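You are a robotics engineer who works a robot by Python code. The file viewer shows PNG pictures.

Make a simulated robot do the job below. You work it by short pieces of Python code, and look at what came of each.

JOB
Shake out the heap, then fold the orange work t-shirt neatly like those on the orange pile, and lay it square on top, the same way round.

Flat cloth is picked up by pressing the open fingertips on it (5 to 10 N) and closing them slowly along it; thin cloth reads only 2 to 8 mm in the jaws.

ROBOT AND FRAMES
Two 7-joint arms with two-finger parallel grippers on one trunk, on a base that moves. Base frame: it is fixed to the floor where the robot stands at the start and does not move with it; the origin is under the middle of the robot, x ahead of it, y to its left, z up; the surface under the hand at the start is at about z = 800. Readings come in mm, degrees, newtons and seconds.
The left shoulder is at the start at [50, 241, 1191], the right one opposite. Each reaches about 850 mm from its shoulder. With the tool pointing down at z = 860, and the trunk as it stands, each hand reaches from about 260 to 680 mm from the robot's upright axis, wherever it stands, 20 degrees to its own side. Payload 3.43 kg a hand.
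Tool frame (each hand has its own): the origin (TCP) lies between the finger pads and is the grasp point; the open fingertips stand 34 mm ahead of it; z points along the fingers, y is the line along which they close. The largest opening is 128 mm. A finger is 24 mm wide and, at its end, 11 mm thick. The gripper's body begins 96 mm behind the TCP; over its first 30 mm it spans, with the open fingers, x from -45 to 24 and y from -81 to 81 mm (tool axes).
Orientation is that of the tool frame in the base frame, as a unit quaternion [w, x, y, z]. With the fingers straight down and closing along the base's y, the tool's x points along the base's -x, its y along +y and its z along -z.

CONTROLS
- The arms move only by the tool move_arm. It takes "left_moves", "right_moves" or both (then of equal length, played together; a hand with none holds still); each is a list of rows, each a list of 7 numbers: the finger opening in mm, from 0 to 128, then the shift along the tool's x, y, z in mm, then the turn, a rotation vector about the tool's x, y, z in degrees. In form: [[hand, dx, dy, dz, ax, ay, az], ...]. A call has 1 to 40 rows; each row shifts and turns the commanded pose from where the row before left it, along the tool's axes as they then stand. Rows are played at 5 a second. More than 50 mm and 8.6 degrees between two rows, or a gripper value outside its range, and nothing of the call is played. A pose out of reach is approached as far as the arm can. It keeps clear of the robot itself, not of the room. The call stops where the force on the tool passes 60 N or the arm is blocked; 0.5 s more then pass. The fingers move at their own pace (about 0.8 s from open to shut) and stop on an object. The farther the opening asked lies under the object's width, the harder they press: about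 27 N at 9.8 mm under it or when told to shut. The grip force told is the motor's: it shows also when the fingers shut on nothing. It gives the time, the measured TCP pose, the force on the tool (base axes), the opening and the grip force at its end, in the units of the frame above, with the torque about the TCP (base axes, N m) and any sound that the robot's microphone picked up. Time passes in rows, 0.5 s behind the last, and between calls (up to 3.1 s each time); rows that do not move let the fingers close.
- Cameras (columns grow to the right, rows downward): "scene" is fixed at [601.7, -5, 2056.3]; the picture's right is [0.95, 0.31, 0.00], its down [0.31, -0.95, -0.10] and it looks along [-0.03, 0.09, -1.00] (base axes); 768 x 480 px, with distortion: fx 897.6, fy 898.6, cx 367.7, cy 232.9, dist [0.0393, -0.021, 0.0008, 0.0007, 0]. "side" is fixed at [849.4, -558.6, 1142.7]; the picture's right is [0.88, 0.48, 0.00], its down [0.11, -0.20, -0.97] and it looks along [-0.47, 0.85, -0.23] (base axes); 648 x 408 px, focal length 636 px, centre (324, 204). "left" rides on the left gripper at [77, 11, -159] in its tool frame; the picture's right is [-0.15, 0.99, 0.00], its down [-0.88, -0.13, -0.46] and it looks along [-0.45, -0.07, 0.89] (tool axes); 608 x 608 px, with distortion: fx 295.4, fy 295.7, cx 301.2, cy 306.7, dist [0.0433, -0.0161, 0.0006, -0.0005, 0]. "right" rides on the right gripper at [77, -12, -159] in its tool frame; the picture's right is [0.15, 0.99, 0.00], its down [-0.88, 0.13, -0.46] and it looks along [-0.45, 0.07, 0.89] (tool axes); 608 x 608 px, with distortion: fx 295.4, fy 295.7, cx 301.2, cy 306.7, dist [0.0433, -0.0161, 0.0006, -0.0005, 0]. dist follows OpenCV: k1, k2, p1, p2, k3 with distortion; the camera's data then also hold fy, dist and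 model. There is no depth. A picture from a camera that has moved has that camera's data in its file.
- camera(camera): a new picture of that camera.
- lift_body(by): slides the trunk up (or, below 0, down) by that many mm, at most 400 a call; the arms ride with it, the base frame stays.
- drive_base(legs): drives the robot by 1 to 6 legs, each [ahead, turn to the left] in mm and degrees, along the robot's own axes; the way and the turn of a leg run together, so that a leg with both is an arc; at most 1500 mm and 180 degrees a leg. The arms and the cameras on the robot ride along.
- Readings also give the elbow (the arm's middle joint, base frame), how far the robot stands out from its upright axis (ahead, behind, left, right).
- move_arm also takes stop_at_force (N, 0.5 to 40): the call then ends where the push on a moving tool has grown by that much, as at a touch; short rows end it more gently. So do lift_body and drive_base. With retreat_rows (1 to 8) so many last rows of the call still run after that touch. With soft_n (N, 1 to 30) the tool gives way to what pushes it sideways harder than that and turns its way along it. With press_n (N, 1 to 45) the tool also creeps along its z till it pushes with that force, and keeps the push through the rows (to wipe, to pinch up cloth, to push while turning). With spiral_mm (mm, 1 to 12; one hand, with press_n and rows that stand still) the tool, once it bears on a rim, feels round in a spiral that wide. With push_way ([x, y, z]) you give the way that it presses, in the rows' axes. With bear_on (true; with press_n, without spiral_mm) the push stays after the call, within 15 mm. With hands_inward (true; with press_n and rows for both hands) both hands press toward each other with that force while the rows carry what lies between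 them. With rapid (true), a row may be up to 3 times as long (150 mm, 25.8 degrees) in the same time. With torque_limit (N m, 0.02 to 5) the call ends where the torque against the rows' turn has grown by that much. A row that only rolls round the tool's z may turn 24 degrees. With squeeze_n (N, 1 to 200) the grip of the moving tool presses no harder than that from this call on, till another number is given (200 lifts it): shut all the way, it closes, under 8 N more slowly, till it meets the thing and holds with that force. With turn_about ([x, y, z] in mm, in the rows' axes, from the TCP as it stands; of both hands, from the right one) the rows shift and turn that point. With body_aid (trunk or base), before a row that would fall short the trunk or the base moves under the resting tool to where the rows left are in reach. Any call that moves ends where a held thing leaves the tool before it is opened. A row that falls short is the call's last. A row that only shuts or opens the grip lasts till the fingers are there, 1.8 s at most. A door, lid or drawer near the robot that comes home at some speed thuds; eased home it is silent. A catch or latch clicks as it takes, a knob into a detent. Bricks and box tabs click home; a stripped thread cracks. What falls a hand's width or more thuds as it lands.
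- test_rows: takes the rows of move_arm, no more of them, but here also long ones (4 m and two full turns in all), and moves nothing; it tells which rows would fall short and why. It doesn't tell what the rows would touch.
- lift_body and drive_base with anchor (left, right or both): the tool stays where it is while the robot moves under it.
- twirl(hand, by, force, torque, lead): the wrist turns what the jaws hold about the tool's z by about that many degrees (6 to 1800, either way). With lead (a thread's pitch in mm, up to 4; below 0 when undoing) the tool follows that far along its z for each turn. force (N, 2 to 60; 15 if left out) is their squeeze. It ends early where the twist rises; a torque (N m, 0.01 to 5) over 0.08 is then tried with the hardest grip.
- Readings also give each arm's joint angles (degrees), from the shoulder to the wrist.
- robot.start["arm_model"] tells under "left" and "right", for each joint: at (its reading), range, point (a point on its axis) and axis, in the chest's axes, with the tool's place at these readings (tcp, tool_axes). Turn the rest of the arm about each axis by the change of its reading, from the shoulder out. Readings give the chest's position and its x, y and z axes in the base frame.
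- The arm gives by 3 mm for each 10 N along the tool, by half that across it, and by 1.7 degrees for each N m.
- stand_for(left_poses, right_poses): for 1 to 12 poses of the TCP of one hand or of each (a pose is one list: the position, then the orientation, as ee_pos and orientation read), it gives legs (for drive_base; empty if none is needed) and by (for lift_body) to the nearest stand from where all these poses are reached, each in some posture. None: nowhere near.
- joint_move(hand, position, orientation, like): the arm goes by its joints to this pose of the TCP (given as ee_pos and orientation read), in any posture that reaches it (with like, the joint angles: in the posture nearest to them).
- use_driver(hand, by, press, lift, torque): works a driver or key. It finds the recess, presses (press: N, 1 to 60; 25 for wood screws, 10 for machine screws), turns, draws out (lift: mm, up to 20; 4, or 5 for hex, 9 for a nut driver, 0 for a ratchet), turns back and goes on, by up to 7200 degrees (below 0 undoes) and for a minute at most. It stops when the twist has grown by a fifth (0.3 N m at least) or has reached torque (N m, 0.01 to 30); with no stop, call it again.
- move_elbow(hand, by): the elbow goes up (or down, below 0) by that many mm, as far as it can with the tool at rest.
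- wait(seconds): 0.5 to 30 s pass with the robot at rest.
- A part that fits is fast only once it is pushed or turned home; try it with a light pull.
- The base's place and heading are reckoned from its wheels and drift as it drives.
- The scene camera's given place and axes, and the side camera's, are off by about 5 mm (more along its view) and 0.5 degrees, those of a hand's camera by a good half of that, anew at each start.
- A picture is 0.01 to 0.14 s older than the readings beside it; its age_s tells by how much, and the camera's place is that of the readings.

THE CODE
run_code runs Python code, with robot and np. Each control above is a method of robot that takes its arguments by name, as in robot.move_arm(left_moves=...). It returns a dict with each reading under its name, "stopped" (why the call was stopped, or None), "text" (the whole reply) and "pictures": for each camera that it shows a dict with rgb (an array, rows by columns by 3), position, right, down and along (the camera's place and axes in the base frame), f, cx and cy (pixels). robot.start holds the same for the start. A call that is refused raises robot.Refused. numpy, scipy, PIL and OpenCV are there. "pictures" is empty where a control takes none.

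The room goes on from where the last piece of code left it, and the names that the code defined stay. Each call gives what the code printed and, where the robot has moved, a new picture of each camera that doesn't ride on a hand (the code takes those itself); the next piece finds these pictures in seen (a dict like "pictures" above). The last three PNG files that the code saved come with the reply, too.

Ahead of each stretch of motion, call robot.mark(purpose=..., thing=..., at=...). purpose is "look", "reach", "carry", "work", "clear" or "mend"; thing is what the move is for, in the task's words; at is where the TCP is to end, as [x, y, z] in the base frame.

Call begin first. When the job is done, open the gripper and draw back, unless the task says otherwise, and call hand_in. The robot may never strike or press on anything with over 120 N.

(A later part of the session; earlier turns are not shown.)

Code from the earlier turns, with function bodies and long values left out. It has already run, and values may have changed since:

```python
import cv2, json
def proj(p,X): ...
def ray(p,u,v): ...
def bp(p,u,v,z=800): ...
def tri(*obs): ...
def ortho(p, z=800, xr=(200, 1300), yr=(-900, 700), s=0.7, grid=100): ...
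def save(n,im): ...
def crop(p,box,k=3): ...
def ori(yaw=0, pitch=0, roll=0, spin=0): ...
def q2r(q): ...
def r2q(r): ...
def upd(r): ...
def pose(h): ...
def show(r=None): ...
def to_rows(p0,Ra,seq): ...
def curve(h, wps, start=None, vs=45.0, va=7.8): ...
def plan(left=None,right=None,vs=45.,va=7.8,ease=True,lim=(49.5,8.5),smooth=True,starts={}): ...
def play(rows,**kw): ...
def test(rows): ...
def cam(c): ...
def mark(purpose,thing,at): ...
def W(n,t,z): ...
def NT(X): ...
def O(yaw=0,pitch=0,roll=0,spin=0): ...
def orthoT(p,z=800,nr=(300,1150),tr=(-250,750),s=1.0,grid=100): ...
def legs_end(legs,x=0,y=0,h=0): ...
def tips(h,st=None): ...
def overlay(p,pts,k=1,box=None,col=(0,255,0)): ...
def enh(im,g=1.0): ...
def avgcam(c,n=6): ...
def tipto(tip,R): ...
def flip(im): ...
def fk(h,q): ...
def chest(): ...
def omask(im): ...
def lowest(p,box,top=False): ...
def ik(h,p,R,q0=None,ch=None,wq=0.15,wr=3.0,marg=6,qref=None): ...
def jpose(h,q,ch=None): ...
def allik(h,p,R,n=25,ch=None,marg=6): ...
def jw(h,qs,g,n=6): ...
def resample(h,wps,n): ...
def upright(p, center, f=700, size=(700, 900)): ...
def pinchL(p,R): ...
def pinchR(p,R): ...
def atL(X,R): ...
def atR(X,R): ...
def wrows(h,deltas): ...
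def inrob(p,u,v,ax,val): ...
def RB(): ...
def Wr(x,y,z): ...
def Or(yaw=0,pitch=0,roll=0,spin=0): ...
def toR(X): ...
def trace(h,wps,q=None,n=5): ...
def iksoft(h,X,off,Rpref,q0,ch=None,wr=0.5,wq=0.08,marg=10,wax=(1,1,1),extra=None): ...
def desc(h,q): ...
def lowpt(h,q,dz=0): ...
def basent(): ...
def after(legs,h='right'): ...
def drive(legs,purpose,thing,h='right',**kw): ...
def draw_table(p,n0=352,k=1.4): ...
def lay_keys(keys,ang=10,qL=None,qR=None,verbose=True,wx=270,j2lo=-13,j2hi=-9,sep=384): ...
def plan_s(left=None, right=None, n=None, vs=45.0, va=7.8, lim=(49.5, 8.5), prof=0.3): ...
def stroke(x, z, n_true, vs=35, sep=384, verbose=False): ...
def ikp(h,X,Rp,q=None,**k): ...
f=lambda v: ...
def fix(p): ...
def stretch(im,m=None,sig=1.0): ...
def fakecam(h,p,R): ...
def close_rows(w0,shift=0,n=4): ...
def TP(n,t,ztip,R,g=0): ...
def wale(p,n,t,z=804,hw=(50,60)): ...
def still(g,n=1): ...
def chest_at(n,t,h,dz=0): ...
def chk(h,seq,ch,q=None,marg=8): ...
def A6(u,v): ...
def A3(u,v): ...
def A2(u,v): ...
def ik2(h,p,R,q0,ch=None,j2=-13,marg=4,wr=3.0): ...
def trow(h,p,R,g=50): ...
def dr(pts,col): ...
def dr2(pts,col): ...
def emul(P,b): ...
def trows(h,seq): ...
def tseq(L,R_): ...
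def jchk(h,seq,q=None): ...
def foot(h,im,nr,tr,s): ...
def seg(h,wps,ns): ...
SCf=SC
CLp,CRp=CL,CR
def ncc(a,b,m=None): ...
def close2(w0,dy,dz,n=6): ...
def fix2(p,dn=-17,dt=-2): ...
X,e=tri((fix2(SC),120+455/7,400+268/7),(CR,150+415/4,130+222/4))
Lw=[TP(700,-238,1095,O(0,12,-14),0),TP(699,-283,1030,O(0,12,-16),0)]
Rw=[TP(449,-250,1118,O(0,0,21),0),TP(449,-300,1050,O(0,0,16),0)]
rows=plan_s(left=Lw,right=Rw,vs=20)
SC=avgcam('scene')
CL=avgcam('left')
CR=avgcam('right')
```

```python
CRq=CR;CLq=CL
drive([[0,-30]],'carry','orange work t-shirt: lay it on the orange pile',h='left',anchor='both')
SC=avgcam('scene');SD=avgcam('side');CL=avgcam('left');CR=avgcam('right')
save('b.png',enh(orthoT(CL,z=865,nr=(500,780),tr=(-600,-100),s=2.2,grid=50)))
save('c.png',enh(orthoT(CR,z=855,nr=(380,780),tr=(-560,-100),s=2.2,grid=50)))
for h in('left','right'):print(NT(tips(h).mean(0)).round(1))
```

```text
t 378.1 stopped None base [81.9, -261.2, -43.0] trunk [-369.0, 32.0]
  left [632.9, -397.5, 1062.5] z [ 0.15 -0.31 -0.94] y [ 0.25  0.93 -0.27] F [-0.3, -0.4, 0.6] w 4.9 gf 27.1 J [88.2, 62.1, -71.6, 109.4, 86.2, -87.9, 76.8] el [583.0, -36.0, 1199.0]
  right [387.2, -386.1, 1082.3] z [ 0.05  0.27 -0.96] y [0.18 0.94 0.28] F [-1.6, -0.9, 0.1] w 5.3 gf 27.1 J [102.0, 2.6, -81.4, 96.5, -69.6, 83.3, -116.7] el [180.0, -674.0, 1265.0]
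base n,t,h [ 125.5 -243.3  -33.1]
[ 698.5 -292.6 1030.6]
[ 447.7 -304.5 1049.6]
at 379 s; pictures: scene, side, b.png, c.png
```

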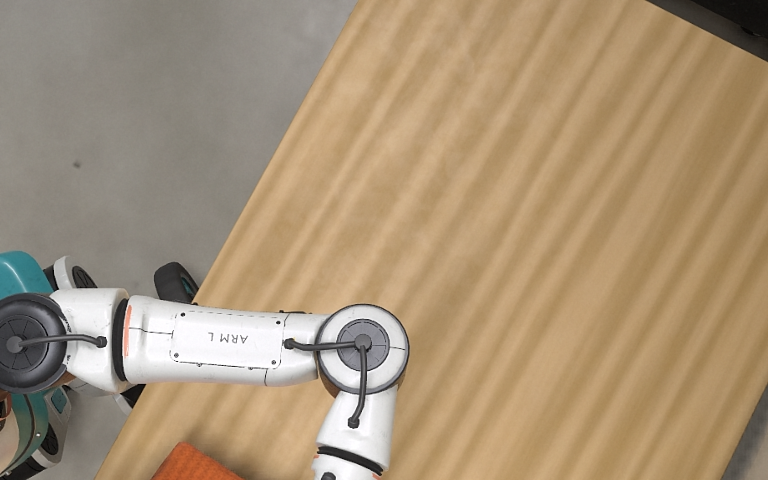

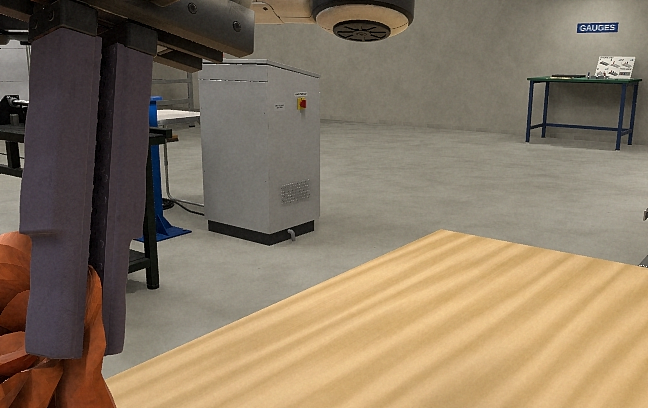

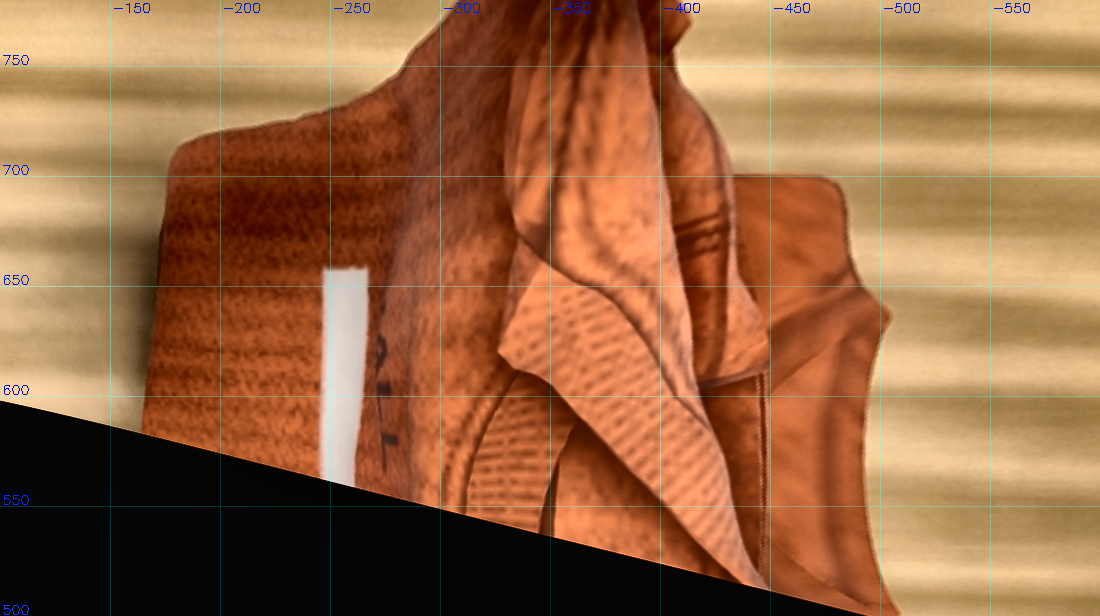

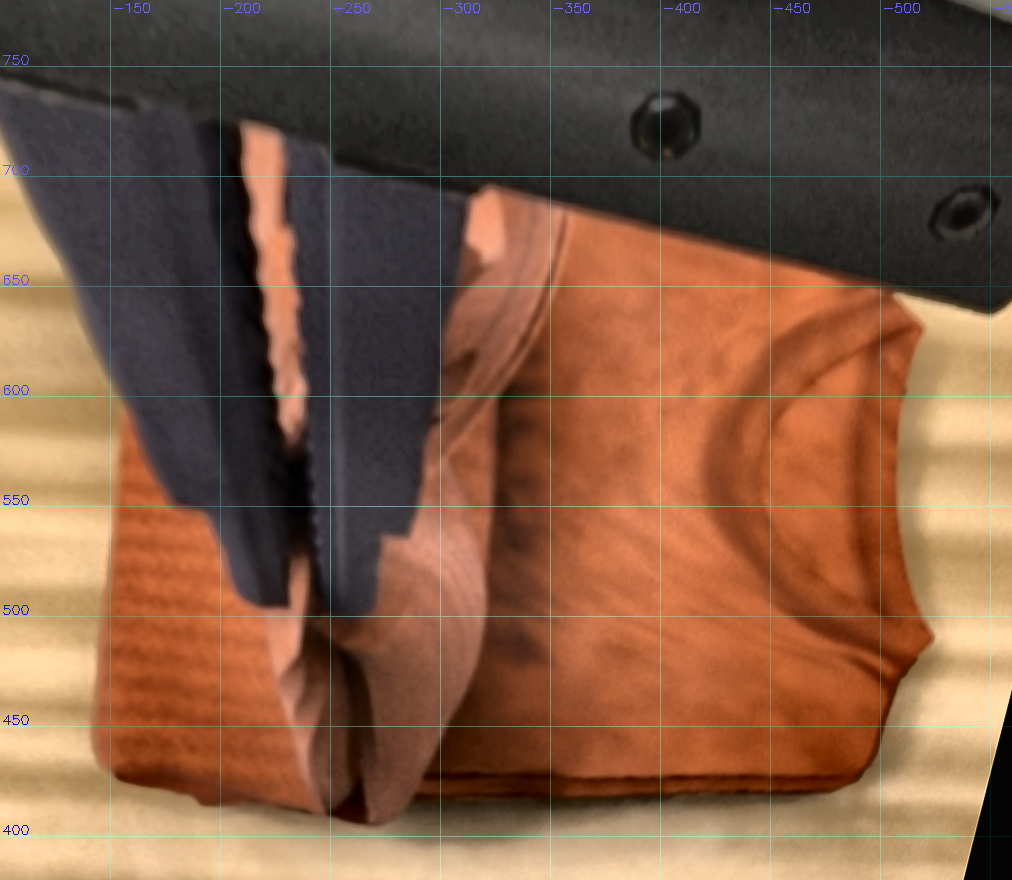

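```python
Lw=[TP(697,-360,965,O(0,9,0),0),TP(696,-402,915,O(0,7,10),0),TP(696,-418,888,O(0,6,14),0)]
Rw=[TP(447,-383,975,O(0,0,16),0),TP(447,-433,918,O(0,0,17),0),TP(447,-451,888,O(0,0,17),0)]
rows=plan_s(left=Lw,right=Rw,vs=20);test(rows)
mark('carry','orange work t-shirt: lay it on the orange pile',Lw[-1][0])
play(rows)
SC=avgcam('scene');CL=avgcam('left');CR=avgcam('right')
save('a.png',np.hstack([enh(crop(p,(0,0,608,450),1.25)) for p in (CL,CR)]))
save('b.png',enh(orthoT(CL,z=870,nr=(500,780),tr=(-560,-120),s=2.4,grid=50)))
save('c.png',enh(orthoT(CR,z=865,nr=(380,660),tr=(-560,-120),s=2.4,grid=50)))
for h in('left','right'):print(NT(tips(h).mean(0)).round(1))
```

```text
16 rows: every row is in reach
t 382.3 stopped None base [81.9, -261.2, -43.0] trunk [-369.0, 32.0]
  left [609.4, -538.6, 920.7] z [ 0.14  0.22 -0.97] y [0.15 0.96 0.24] F [1.2, -0.1, 0.3] w 4.9 gf 26.7 J [83.1, 12.7, -87.0, 56.5, 74.8, -99.5, 76.9] el [540.0, -292.0, 1164.0]
  right [361.1, -530.8, 920.5] z [ 0.05  0.29 -0.96] y [0.16 0.94 0.29] F [0.7, 0.6, 1.6] w 5.3 gf 27.2 J [84.3, 24.4, -92.8, 101.1, -83.5, 74.6, -138.3] el [91.0, -749.0, 1170.0]
[ 696.2 -418.   887.8]
[ 446.8 -451.1  888. ]
at 383 s; pictures: scene, side, a.png, b.png, c.png
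```

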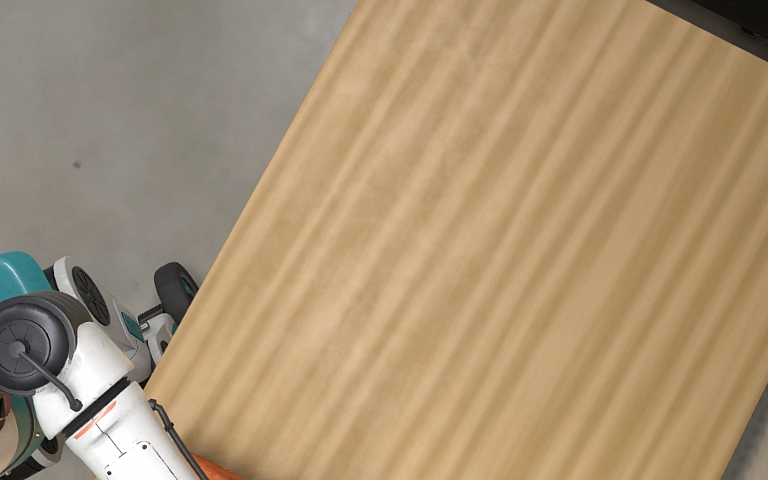

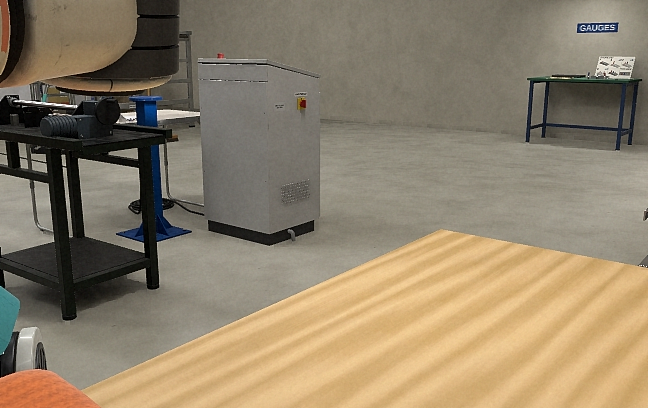

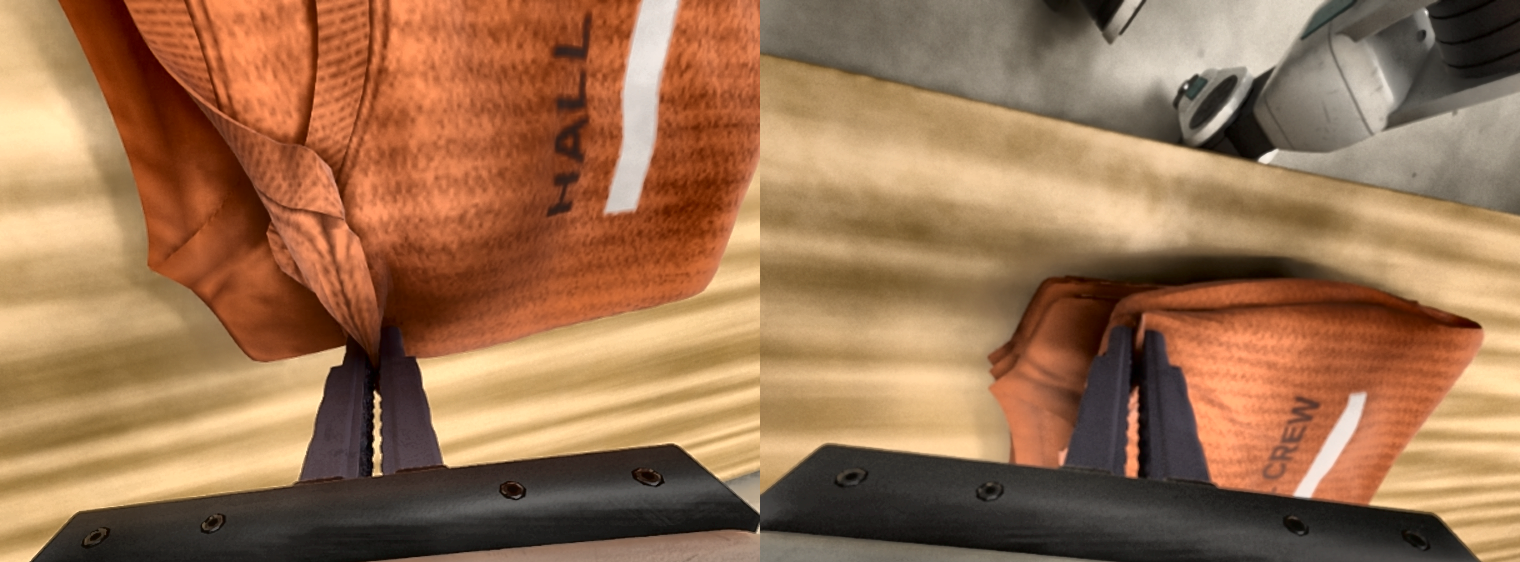

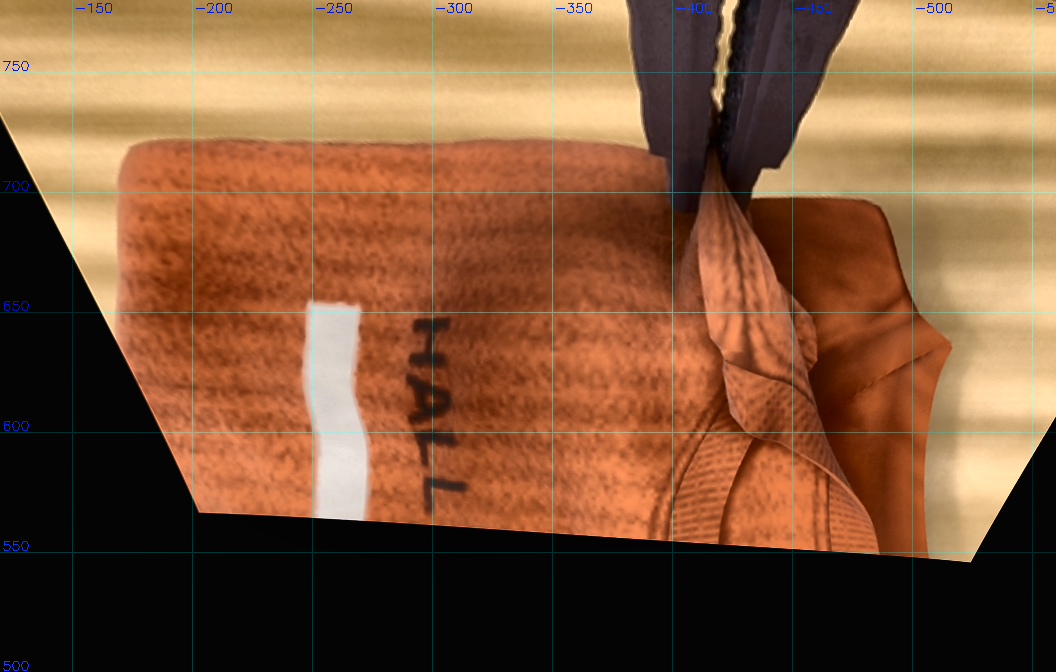

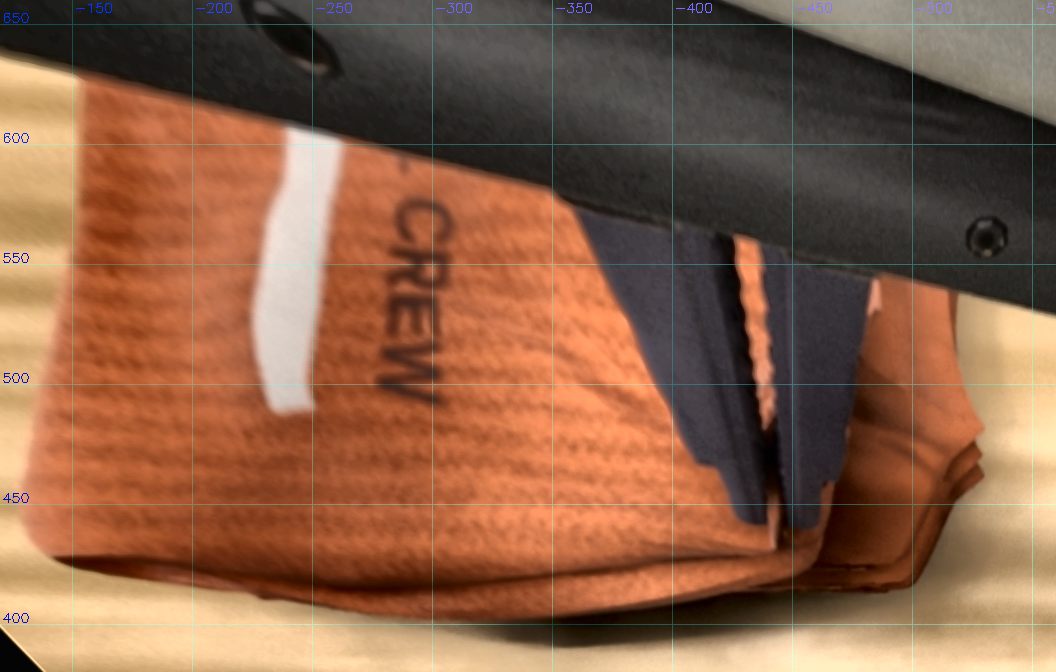

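```python
Lw=[TP(694,-438,884,O(0,7,15),0),TP(693,-440,870,O(0,7,15),0)]
Rw=[TP(450,-470,884,O(0,0,17),0),TP(451,-472,870,O(0,0,17),0)]
rows=plan_s(left=Lw,right=Rw,vs=8);test(rows)
mark('carry','orange work t-shirt: lay it on the orange pile',Lw[-1][0])
play(rows)
SC=avgcam('scene');CL=avgcam('left');CR=avgcam('right')
save('a.png',np.hstack([enh(crop(p,(0,0,608,450),1.25)) for p in (CL,CR)]))
save('b.png',enh(orthoT(CL,z=872,nr=(500,780),tr=(-560,-120),s=2.4,grid=50)))
save('c.png',enh(orthoT(CR,z=865,nr=(380,660),tr=(-560,-120),s=2.4,grid=50)))
for h in('left','right'):print(NT(tips(h).mean(0)).round(1))
print(NT(CL['position']).round(),NT(CR['position']).round())
```

```text
7 rows: every row is in reach
t 387.8 stopped None base [81.9, -261.2, -43.0] trunk [-369.0, 32.0]
  left [601.7, -560.3, 904.7] z [ 0.16  0.24 -0.96] y [0.13 0.96 0.26] F [0.7, 0.2, 5.6] w 5.2 gf 27.2 J [81.9, 5.5, -88.1, 46.8, 72.7, -98.3, 75.4] el [515.0, -322.0, 1157.0]
  right [361.8, -552.2, 903.8] z [ 0.06  0.29 -0.95] y [0.16 0.94 0.3 ] F [0.5, 1.6, 3.8] w 5.5 gf 27.4 J [82.3, 26.4, -93.2, 98.8, -84.4, 73.4, -142.9] el [80.0, -753.0, 1160.0]
[ 693.  -439.8  872.2]
[ 451.4 -471.8  871.3]
[ 593. -480. 1050.] [ 372. -540. 1051.]
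at 388 s; pictures: scene, side, a.png, b.png, c.png
```

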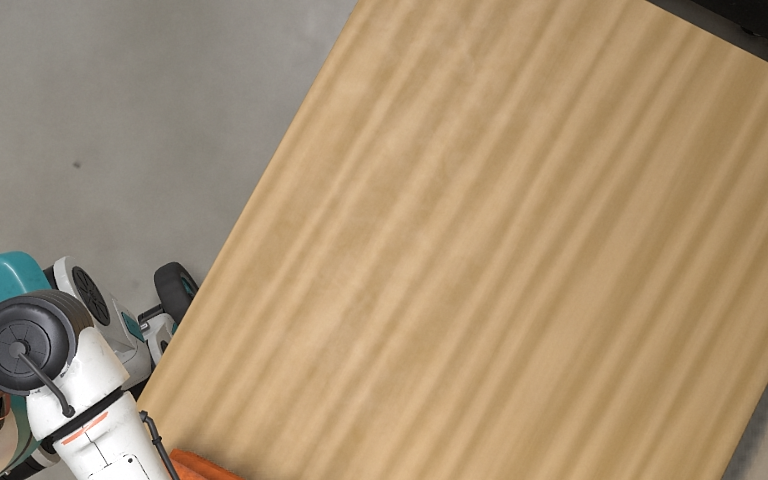

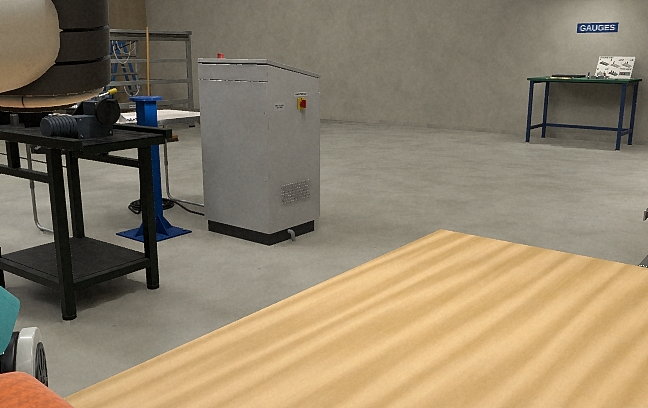

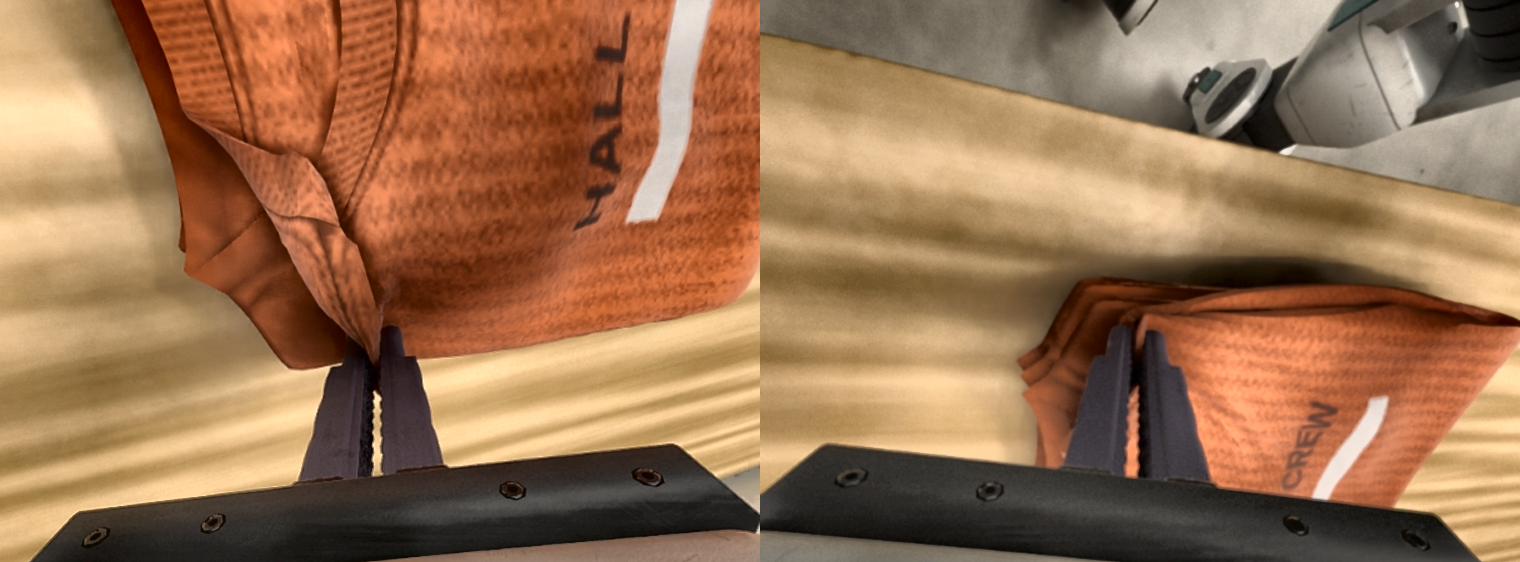

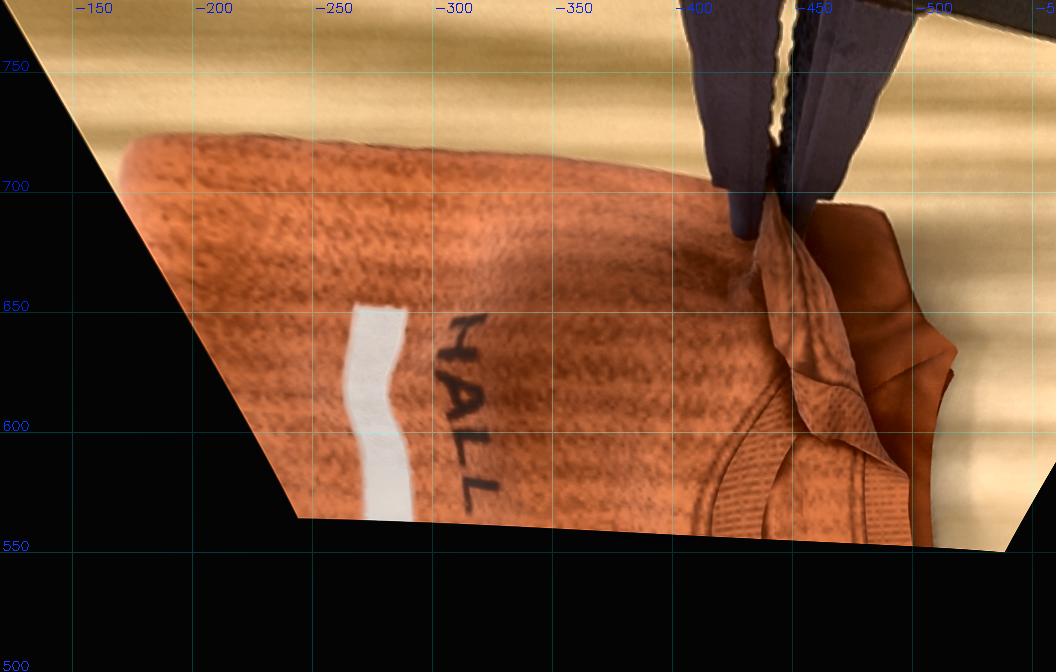

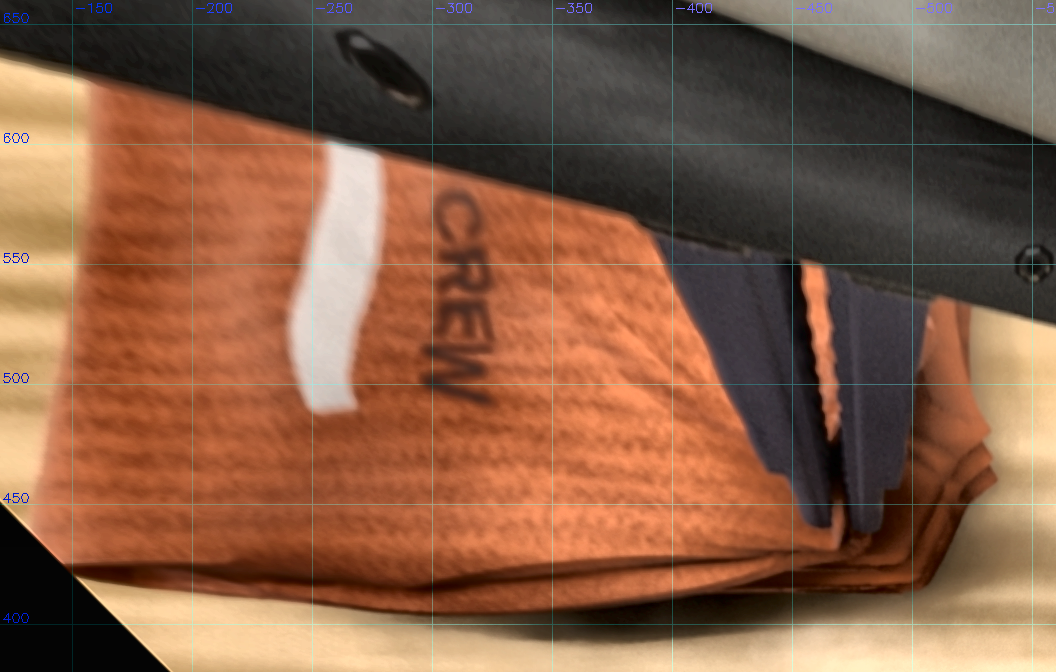

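```python
Lw=[TP(693,-440,877,O(0,7,15),26),TP(693,-440,878,O(0,7,15),26),TP(680,-492,888,O(0,10,14),26),TP(676,-505,925,O(0,10,10),26),TP(640,-400,1060,O(0,0,0),60)]
Rw=[TP(451,-472,876,O(0,0,17),24),TP(451,-472,877,O(0,0,17),24),TP(453,-515,882,O(0,0,17),24),TP(453,-525,920,O(0,0,12),24),TP(420,-520,1030,O(-15,0,0),60)]
ns=[2,3,5,2,5]
rows={'left_moves':seg('left',Lw,ns),'right_moves':seg('right',Rw,ns)};test(rows)
mark('clear','orange work t-shirt: laid on the orange pile',Lw[-1][0])
play(rows)
SC=avgcam('scene');CL=avgcam('left');CR=avgcam('right')
save('a.png',np.hstack([enh(crop(p,(0,0,608,450),1.25)) for p in (CL,CR)]))
save('b.png',enh(orthoT(CL,z=872,nr=(380,780),tr=(-580,-120),s=2.4,grid=50)))
save('c.png',enh(orthoT(CR,z=872,nr=(380,780),tr=(-580,-120),s=2.4,grid=50)))
print(NT(CL['position']).round(),NT(CR['position']).round())
```

```text
17 rows: every row is in reach
t 396.0 stopped None base [81.9, -261.2, -43.0] trunk [-369.0, 32.0]
  left [562.1, -504.4, 1091.7] z [ 0.  0. -1.] y [0.17 0.99 0.  ] F [1.2, 0.0, 0.7] w 60.2 gf 0.1 J [100.0, 28.1, -81.4, 80.2, 96.5, -104.7, 87.1] el [575.0, -215.0, 1250.0]
  right [325.3, -583.7, 1063.1] z [-0.01 -0.01 -1.  ] y [ 0.42  0.91 -0.01] F [0.3, 0.0, -1.5] w 60.3 gf 0.1 J [105.6, 26.1, -89.3, 105.6, -74.5, 94.0, -117.9] el [76.0, -747.0, 1275.9]
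[ 563. -390. 1250.] [ 343. -509. 1222.]
at 396 s; pictures: scene, side, a.png, b.png, c.png
```

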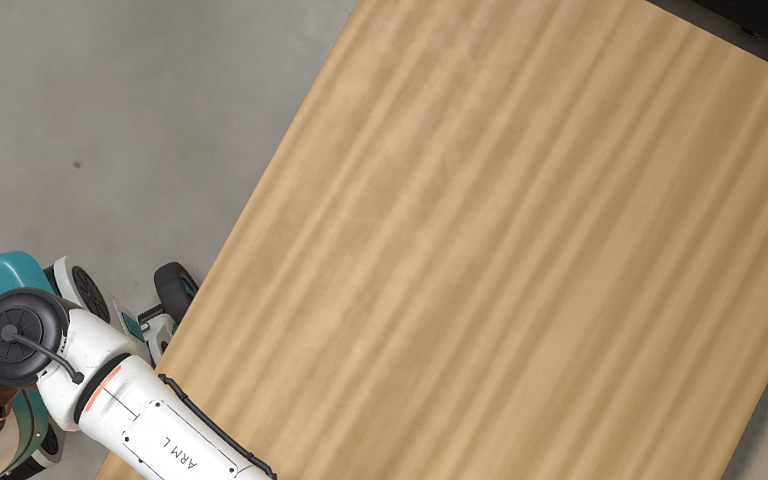

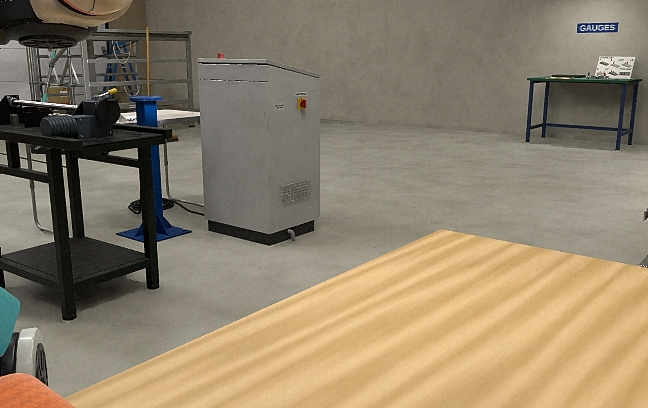

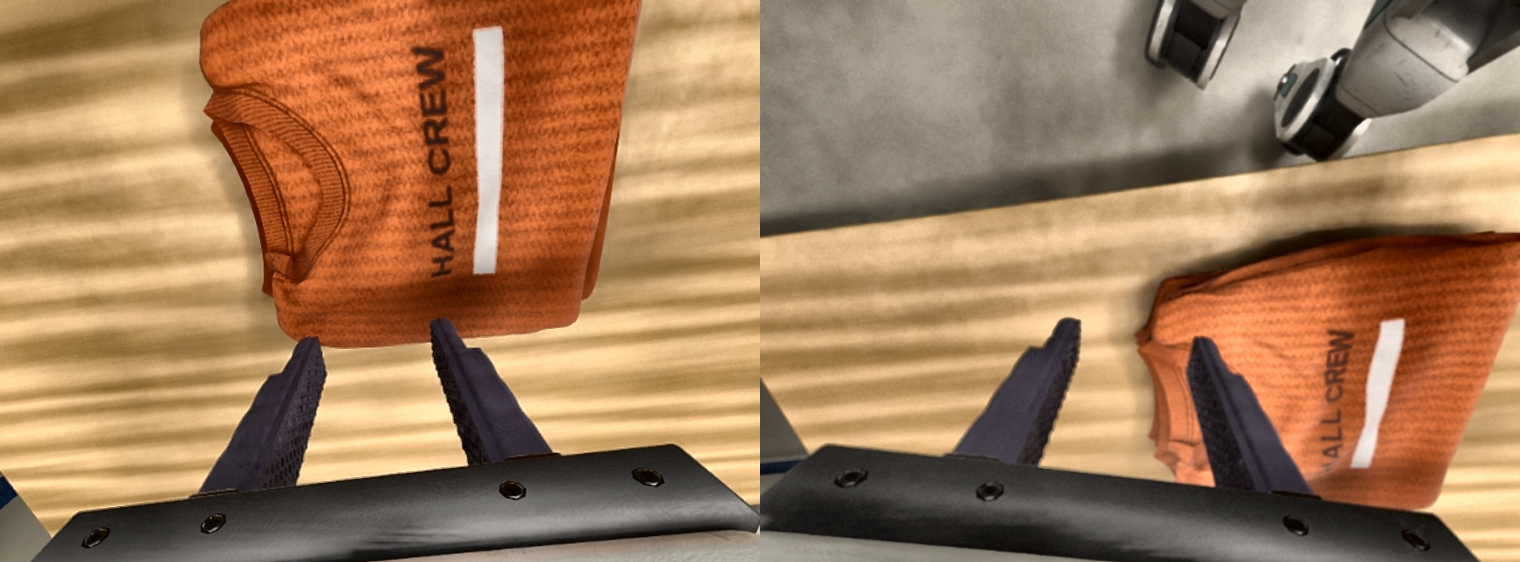

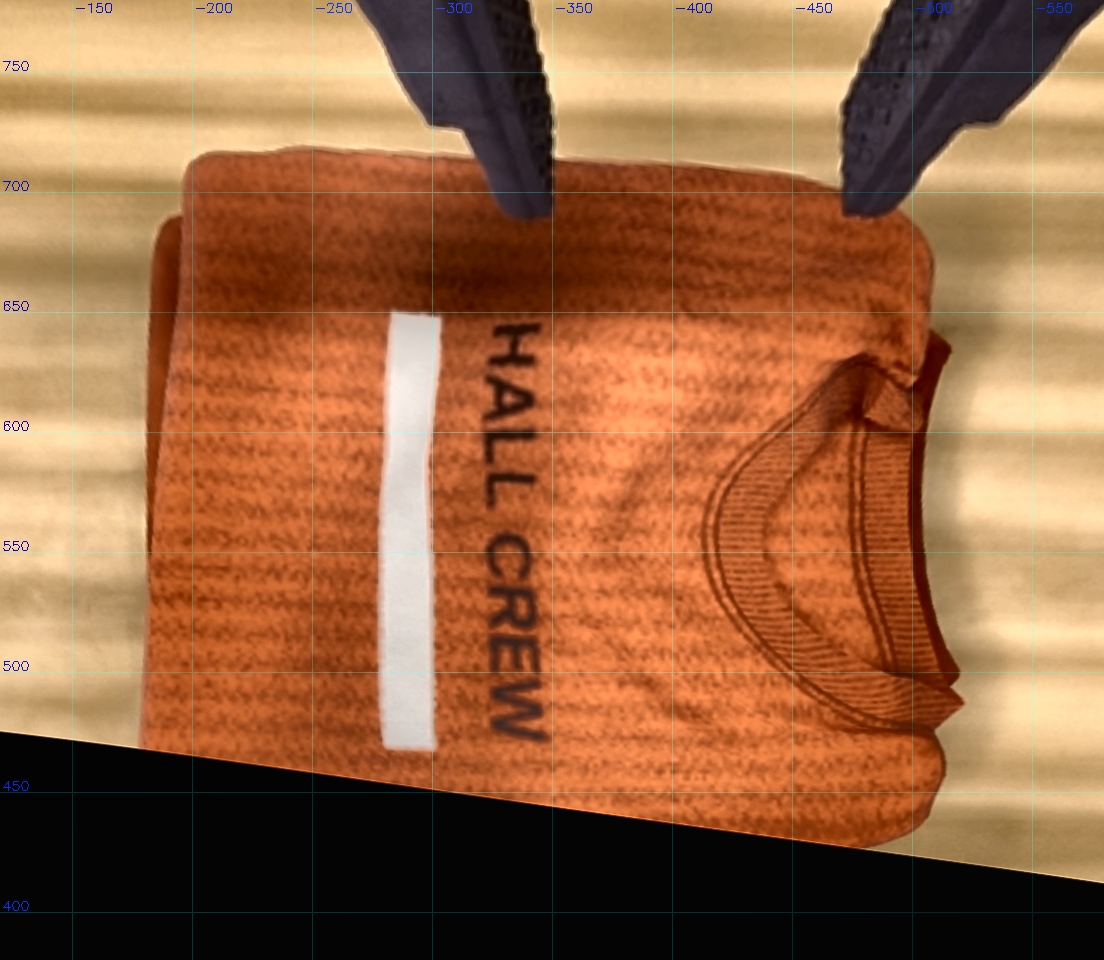

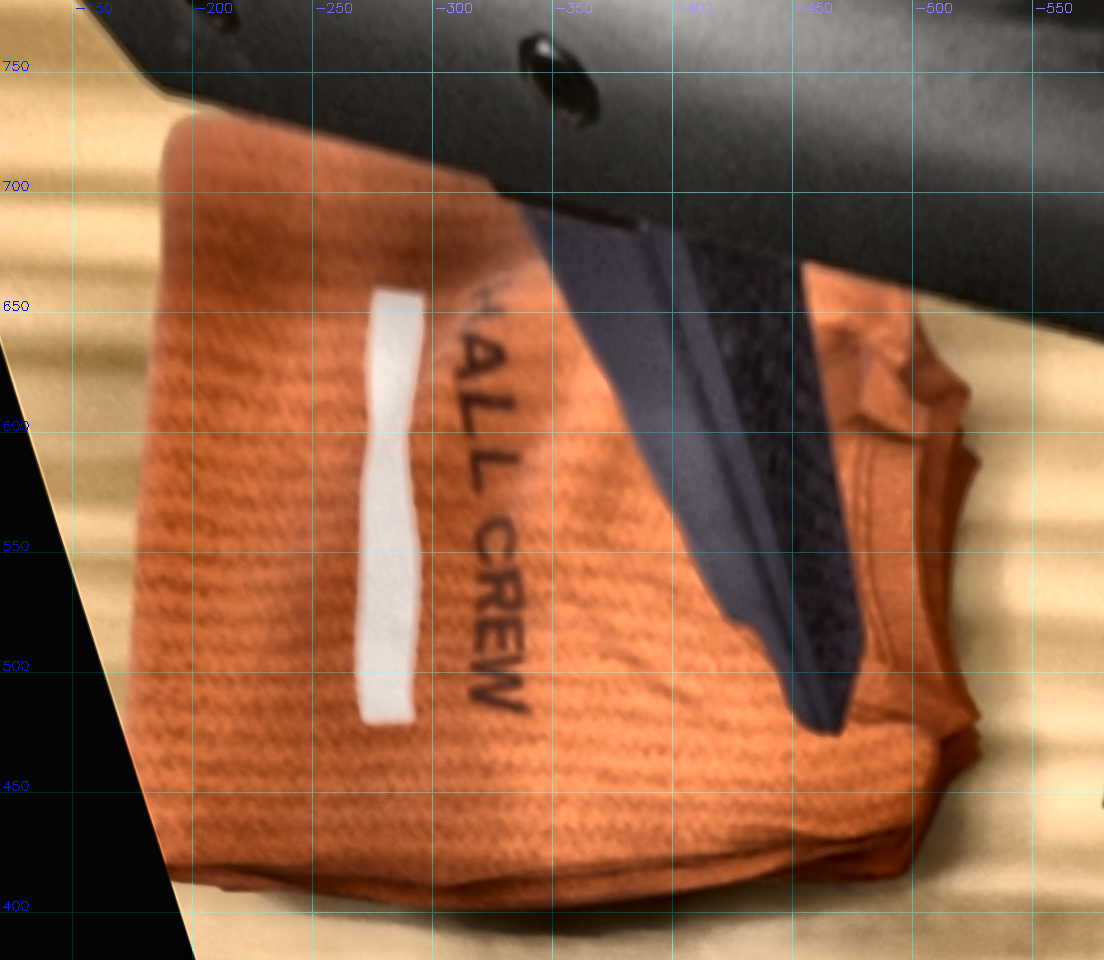

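```python
from scipy.ndimage import uniform_filter
def hmap(pa,pb,nr,tr,zs,win=31):
    sc=[]
    for z in zs:
        a=orthoT(pa,z,nr,tr,1,0).astype(np.float32)[...,1];b=orthoT(pb,z,nr,tr,1,0).astype(np.float32)[...,1]
        f=lambda x:cv2.GaussianBlur(x,(0,0),1.5)-cv2.GaussianBlur(x,(0,0),6)
        a=f(a);b=f(b);sc.append(uniform_filter(a*b,win)/np.sqrt(uniform_filter(a*a,win)*uniform_filter(b*b,win)+1e-6))
    sc=np.array(sc);return np.array(zs)[sc.argmax(0)],sc.max(0)
nr,tr=(400,740),(-540,-160)
H,S=hmap(CL,CR,nr,tr,np.arange(845,915,1.5))
print('     '+' '.join('%5d'%t for t in range(-200,-520,-30)))
for n in range(700,440,-25):
    print(n,' '+' '.join(('%5d'%H[nr[1]-n,tr[1]-t] if S[nr[1]-n,tr[1]-t]>0.45 else '    .') for t in range(-200,-520,-30)))
Hp,Sp=hmap(CLp,CRp,(440,740),(-160,190),np.arange(800,850,1.5))
print('on table before');
for n in range(700,440,-50):
    print(n,' '+' '.join(('%5d'%Hp[740-n,190-t] if Sp[740-n,190-t]>0.45 else '    .') for t in range(0,-150,-30)))
save('a.png',enh(crop(CL,(130,0,540,300),3)))
save('b.png',enh(crop(CR,(280,160,608,420),3.6)))
```

```text
-200  -230  -260  -290  -320  -350  -380  -410  -440  -470  -500
700    891     .     .     .     .     .     .     .   911     .     .
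675    867   863   890   887     .     .     .   911   911     .     .
650    869   890   884   887   888     .     .     .     .   897     .
625      .   860   884   891   891   900     .     .     .   890     .
600    857   882   882   891   894   894     .     .     .   867     .
575    857   878   881   891   887   885     .     .     .     .     .
550    879   878   884   891   882   887   884   914     .   912   845
525    884   899   885   893   884   884   884   876     .     .   846
500    884   882   885   896   890   888   888   879     .     .   869
475      .     .     .   891   890   890   887   884     .     .     .
450    848     .     .   911   914     .     .   863   878   878   864
on table before
700    834   831   831     .     .
650    830   827   824   824   833
600    821   815   813   813   812
550      .   815   816   815   812
500      .   822   821   822   836
450      .     .   806   807   809
at 396 s; pictures: a.png, b.png
```

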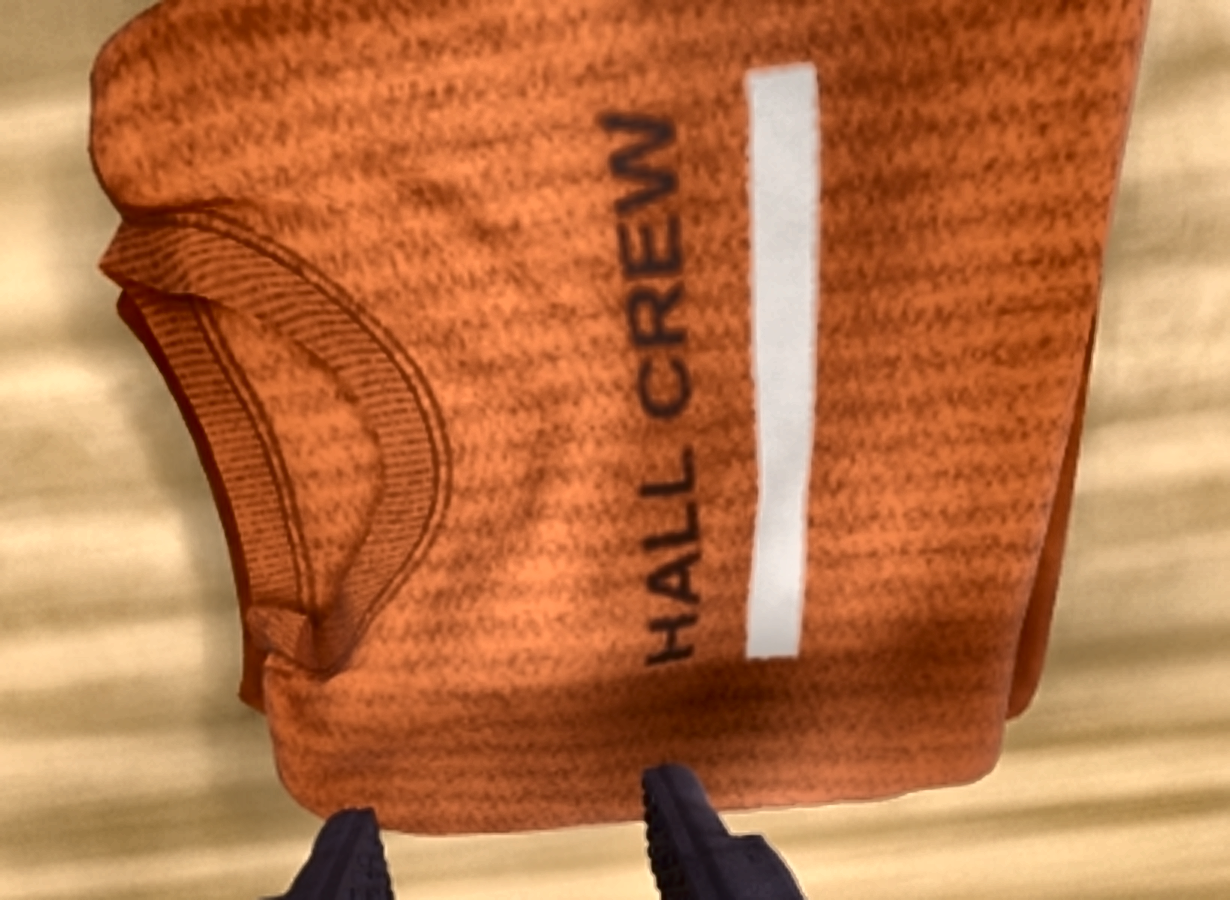

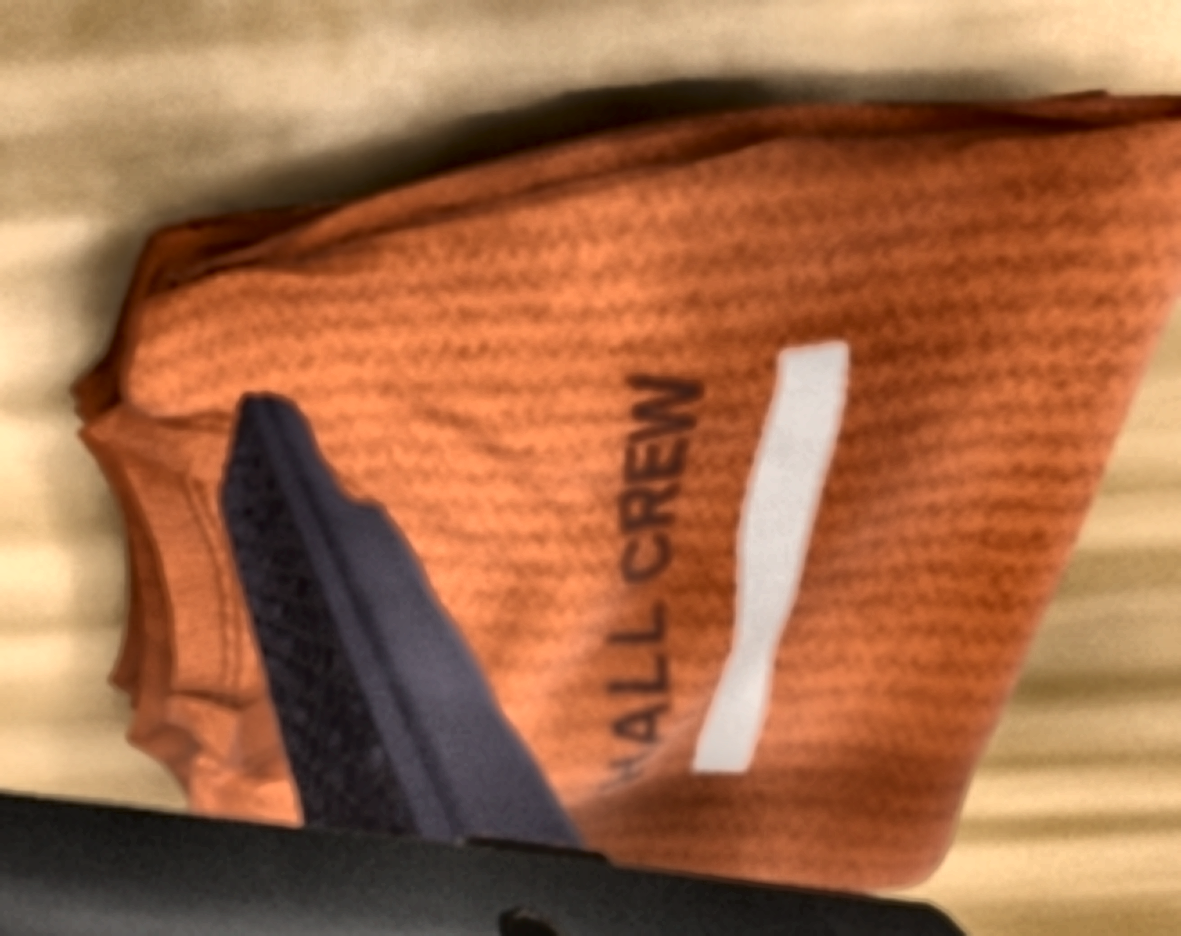

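```python
CLt,CRt=CL,CR
Rw=[TP(385,-420,985,O(-6,0,0),104),TP(378,-325,925,O(0,0,0),104)]
rows=plan_s(right=Rw,vs=40);test(rows)
mark('reach','orange work t-shirt: near edge, to square it on the pile',Rw[-1][0])
play(rows)
CL=avgcam('left',10);CR=avgcam('right',10)
save('a.png',enh(crop(CR,(60,130,560,400),2.6)))
print(NT(CR['position']).round())
H,S=hmap(CL,CR,nr,tr,np.arange(855,920,1.5),win=35)
print('     '+' '.join('%5d'%t for t in range(-200,-520,-30)))
for n in range(700,440,-25):
    print(n,' '+' '.join(('%5d'%H[nr[1]-n,tr[1]-t] if S[nr[1]-n,tr[1]-t]>0.45 else '    .') for t in range(-200,-520,-30)))
save('b.png',enh(orthoT(CR,z=862,nr=(370,600),tr=(-560,-120),s=2.6,grid=50)))
```

```text
9 rows: every row is in reach
t 398.2 stopped None base [81.9, -261.2, -43.0] trunk [-362.0, 39.0]
  left [562.4, -504.4, 1091.9] z [-0.  0. -1.] y [ 0.17  0.99 -0.  ] F [1.6, -0.1, 0.9] w 60.2 gf 0.1 J [99.9, 28.3, -81.3, 80.0, 96.7, -104.6, 86.8] el [575.0, -214.0, 1250.0]
  right [315.9, -385.2, 959.8] z [ 0.    0.01 -1.  ] y [0.17 0.99 0.01] F [-0.1, -0.9, 1.7] w 104.3 gf 0.0 J [96.8, -1.4, -95.0, 112.9, -85.7, 82.1, -99.5] el [198.0, -661.0, 1233.0]
[ 299. -338. 1118.]
      -200  -230  -260  -290  -320  -350  -380  -410  -440  -470  -500
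700      .   862   885   885   886     .     .     .     .     .     .
675      .   892     .     .     .   862     .     .     .     .     .
650      .     .     .   904     .     .     .     .   861   864     .
625      .   894     .     .     .     .     .     .     .   864     .
600      .     .     .     .     .     .     .     .     .     .     .
575      .     .     .     .     .   901     .     .     .     .     .
550      .     .     .     .     .     .     .     .     .     .     .
525      .   861     .     .     .     .   855     .     .     .     .
500      .   858     .     .   859     .     .     .     .   912     .
475      .     .   871   891   892   891     .     .     .     .     .
450    889     .     .   906     .   919   856     .     .     .   879
at 398 s; pictures: scene, side, a.png, b.png
```

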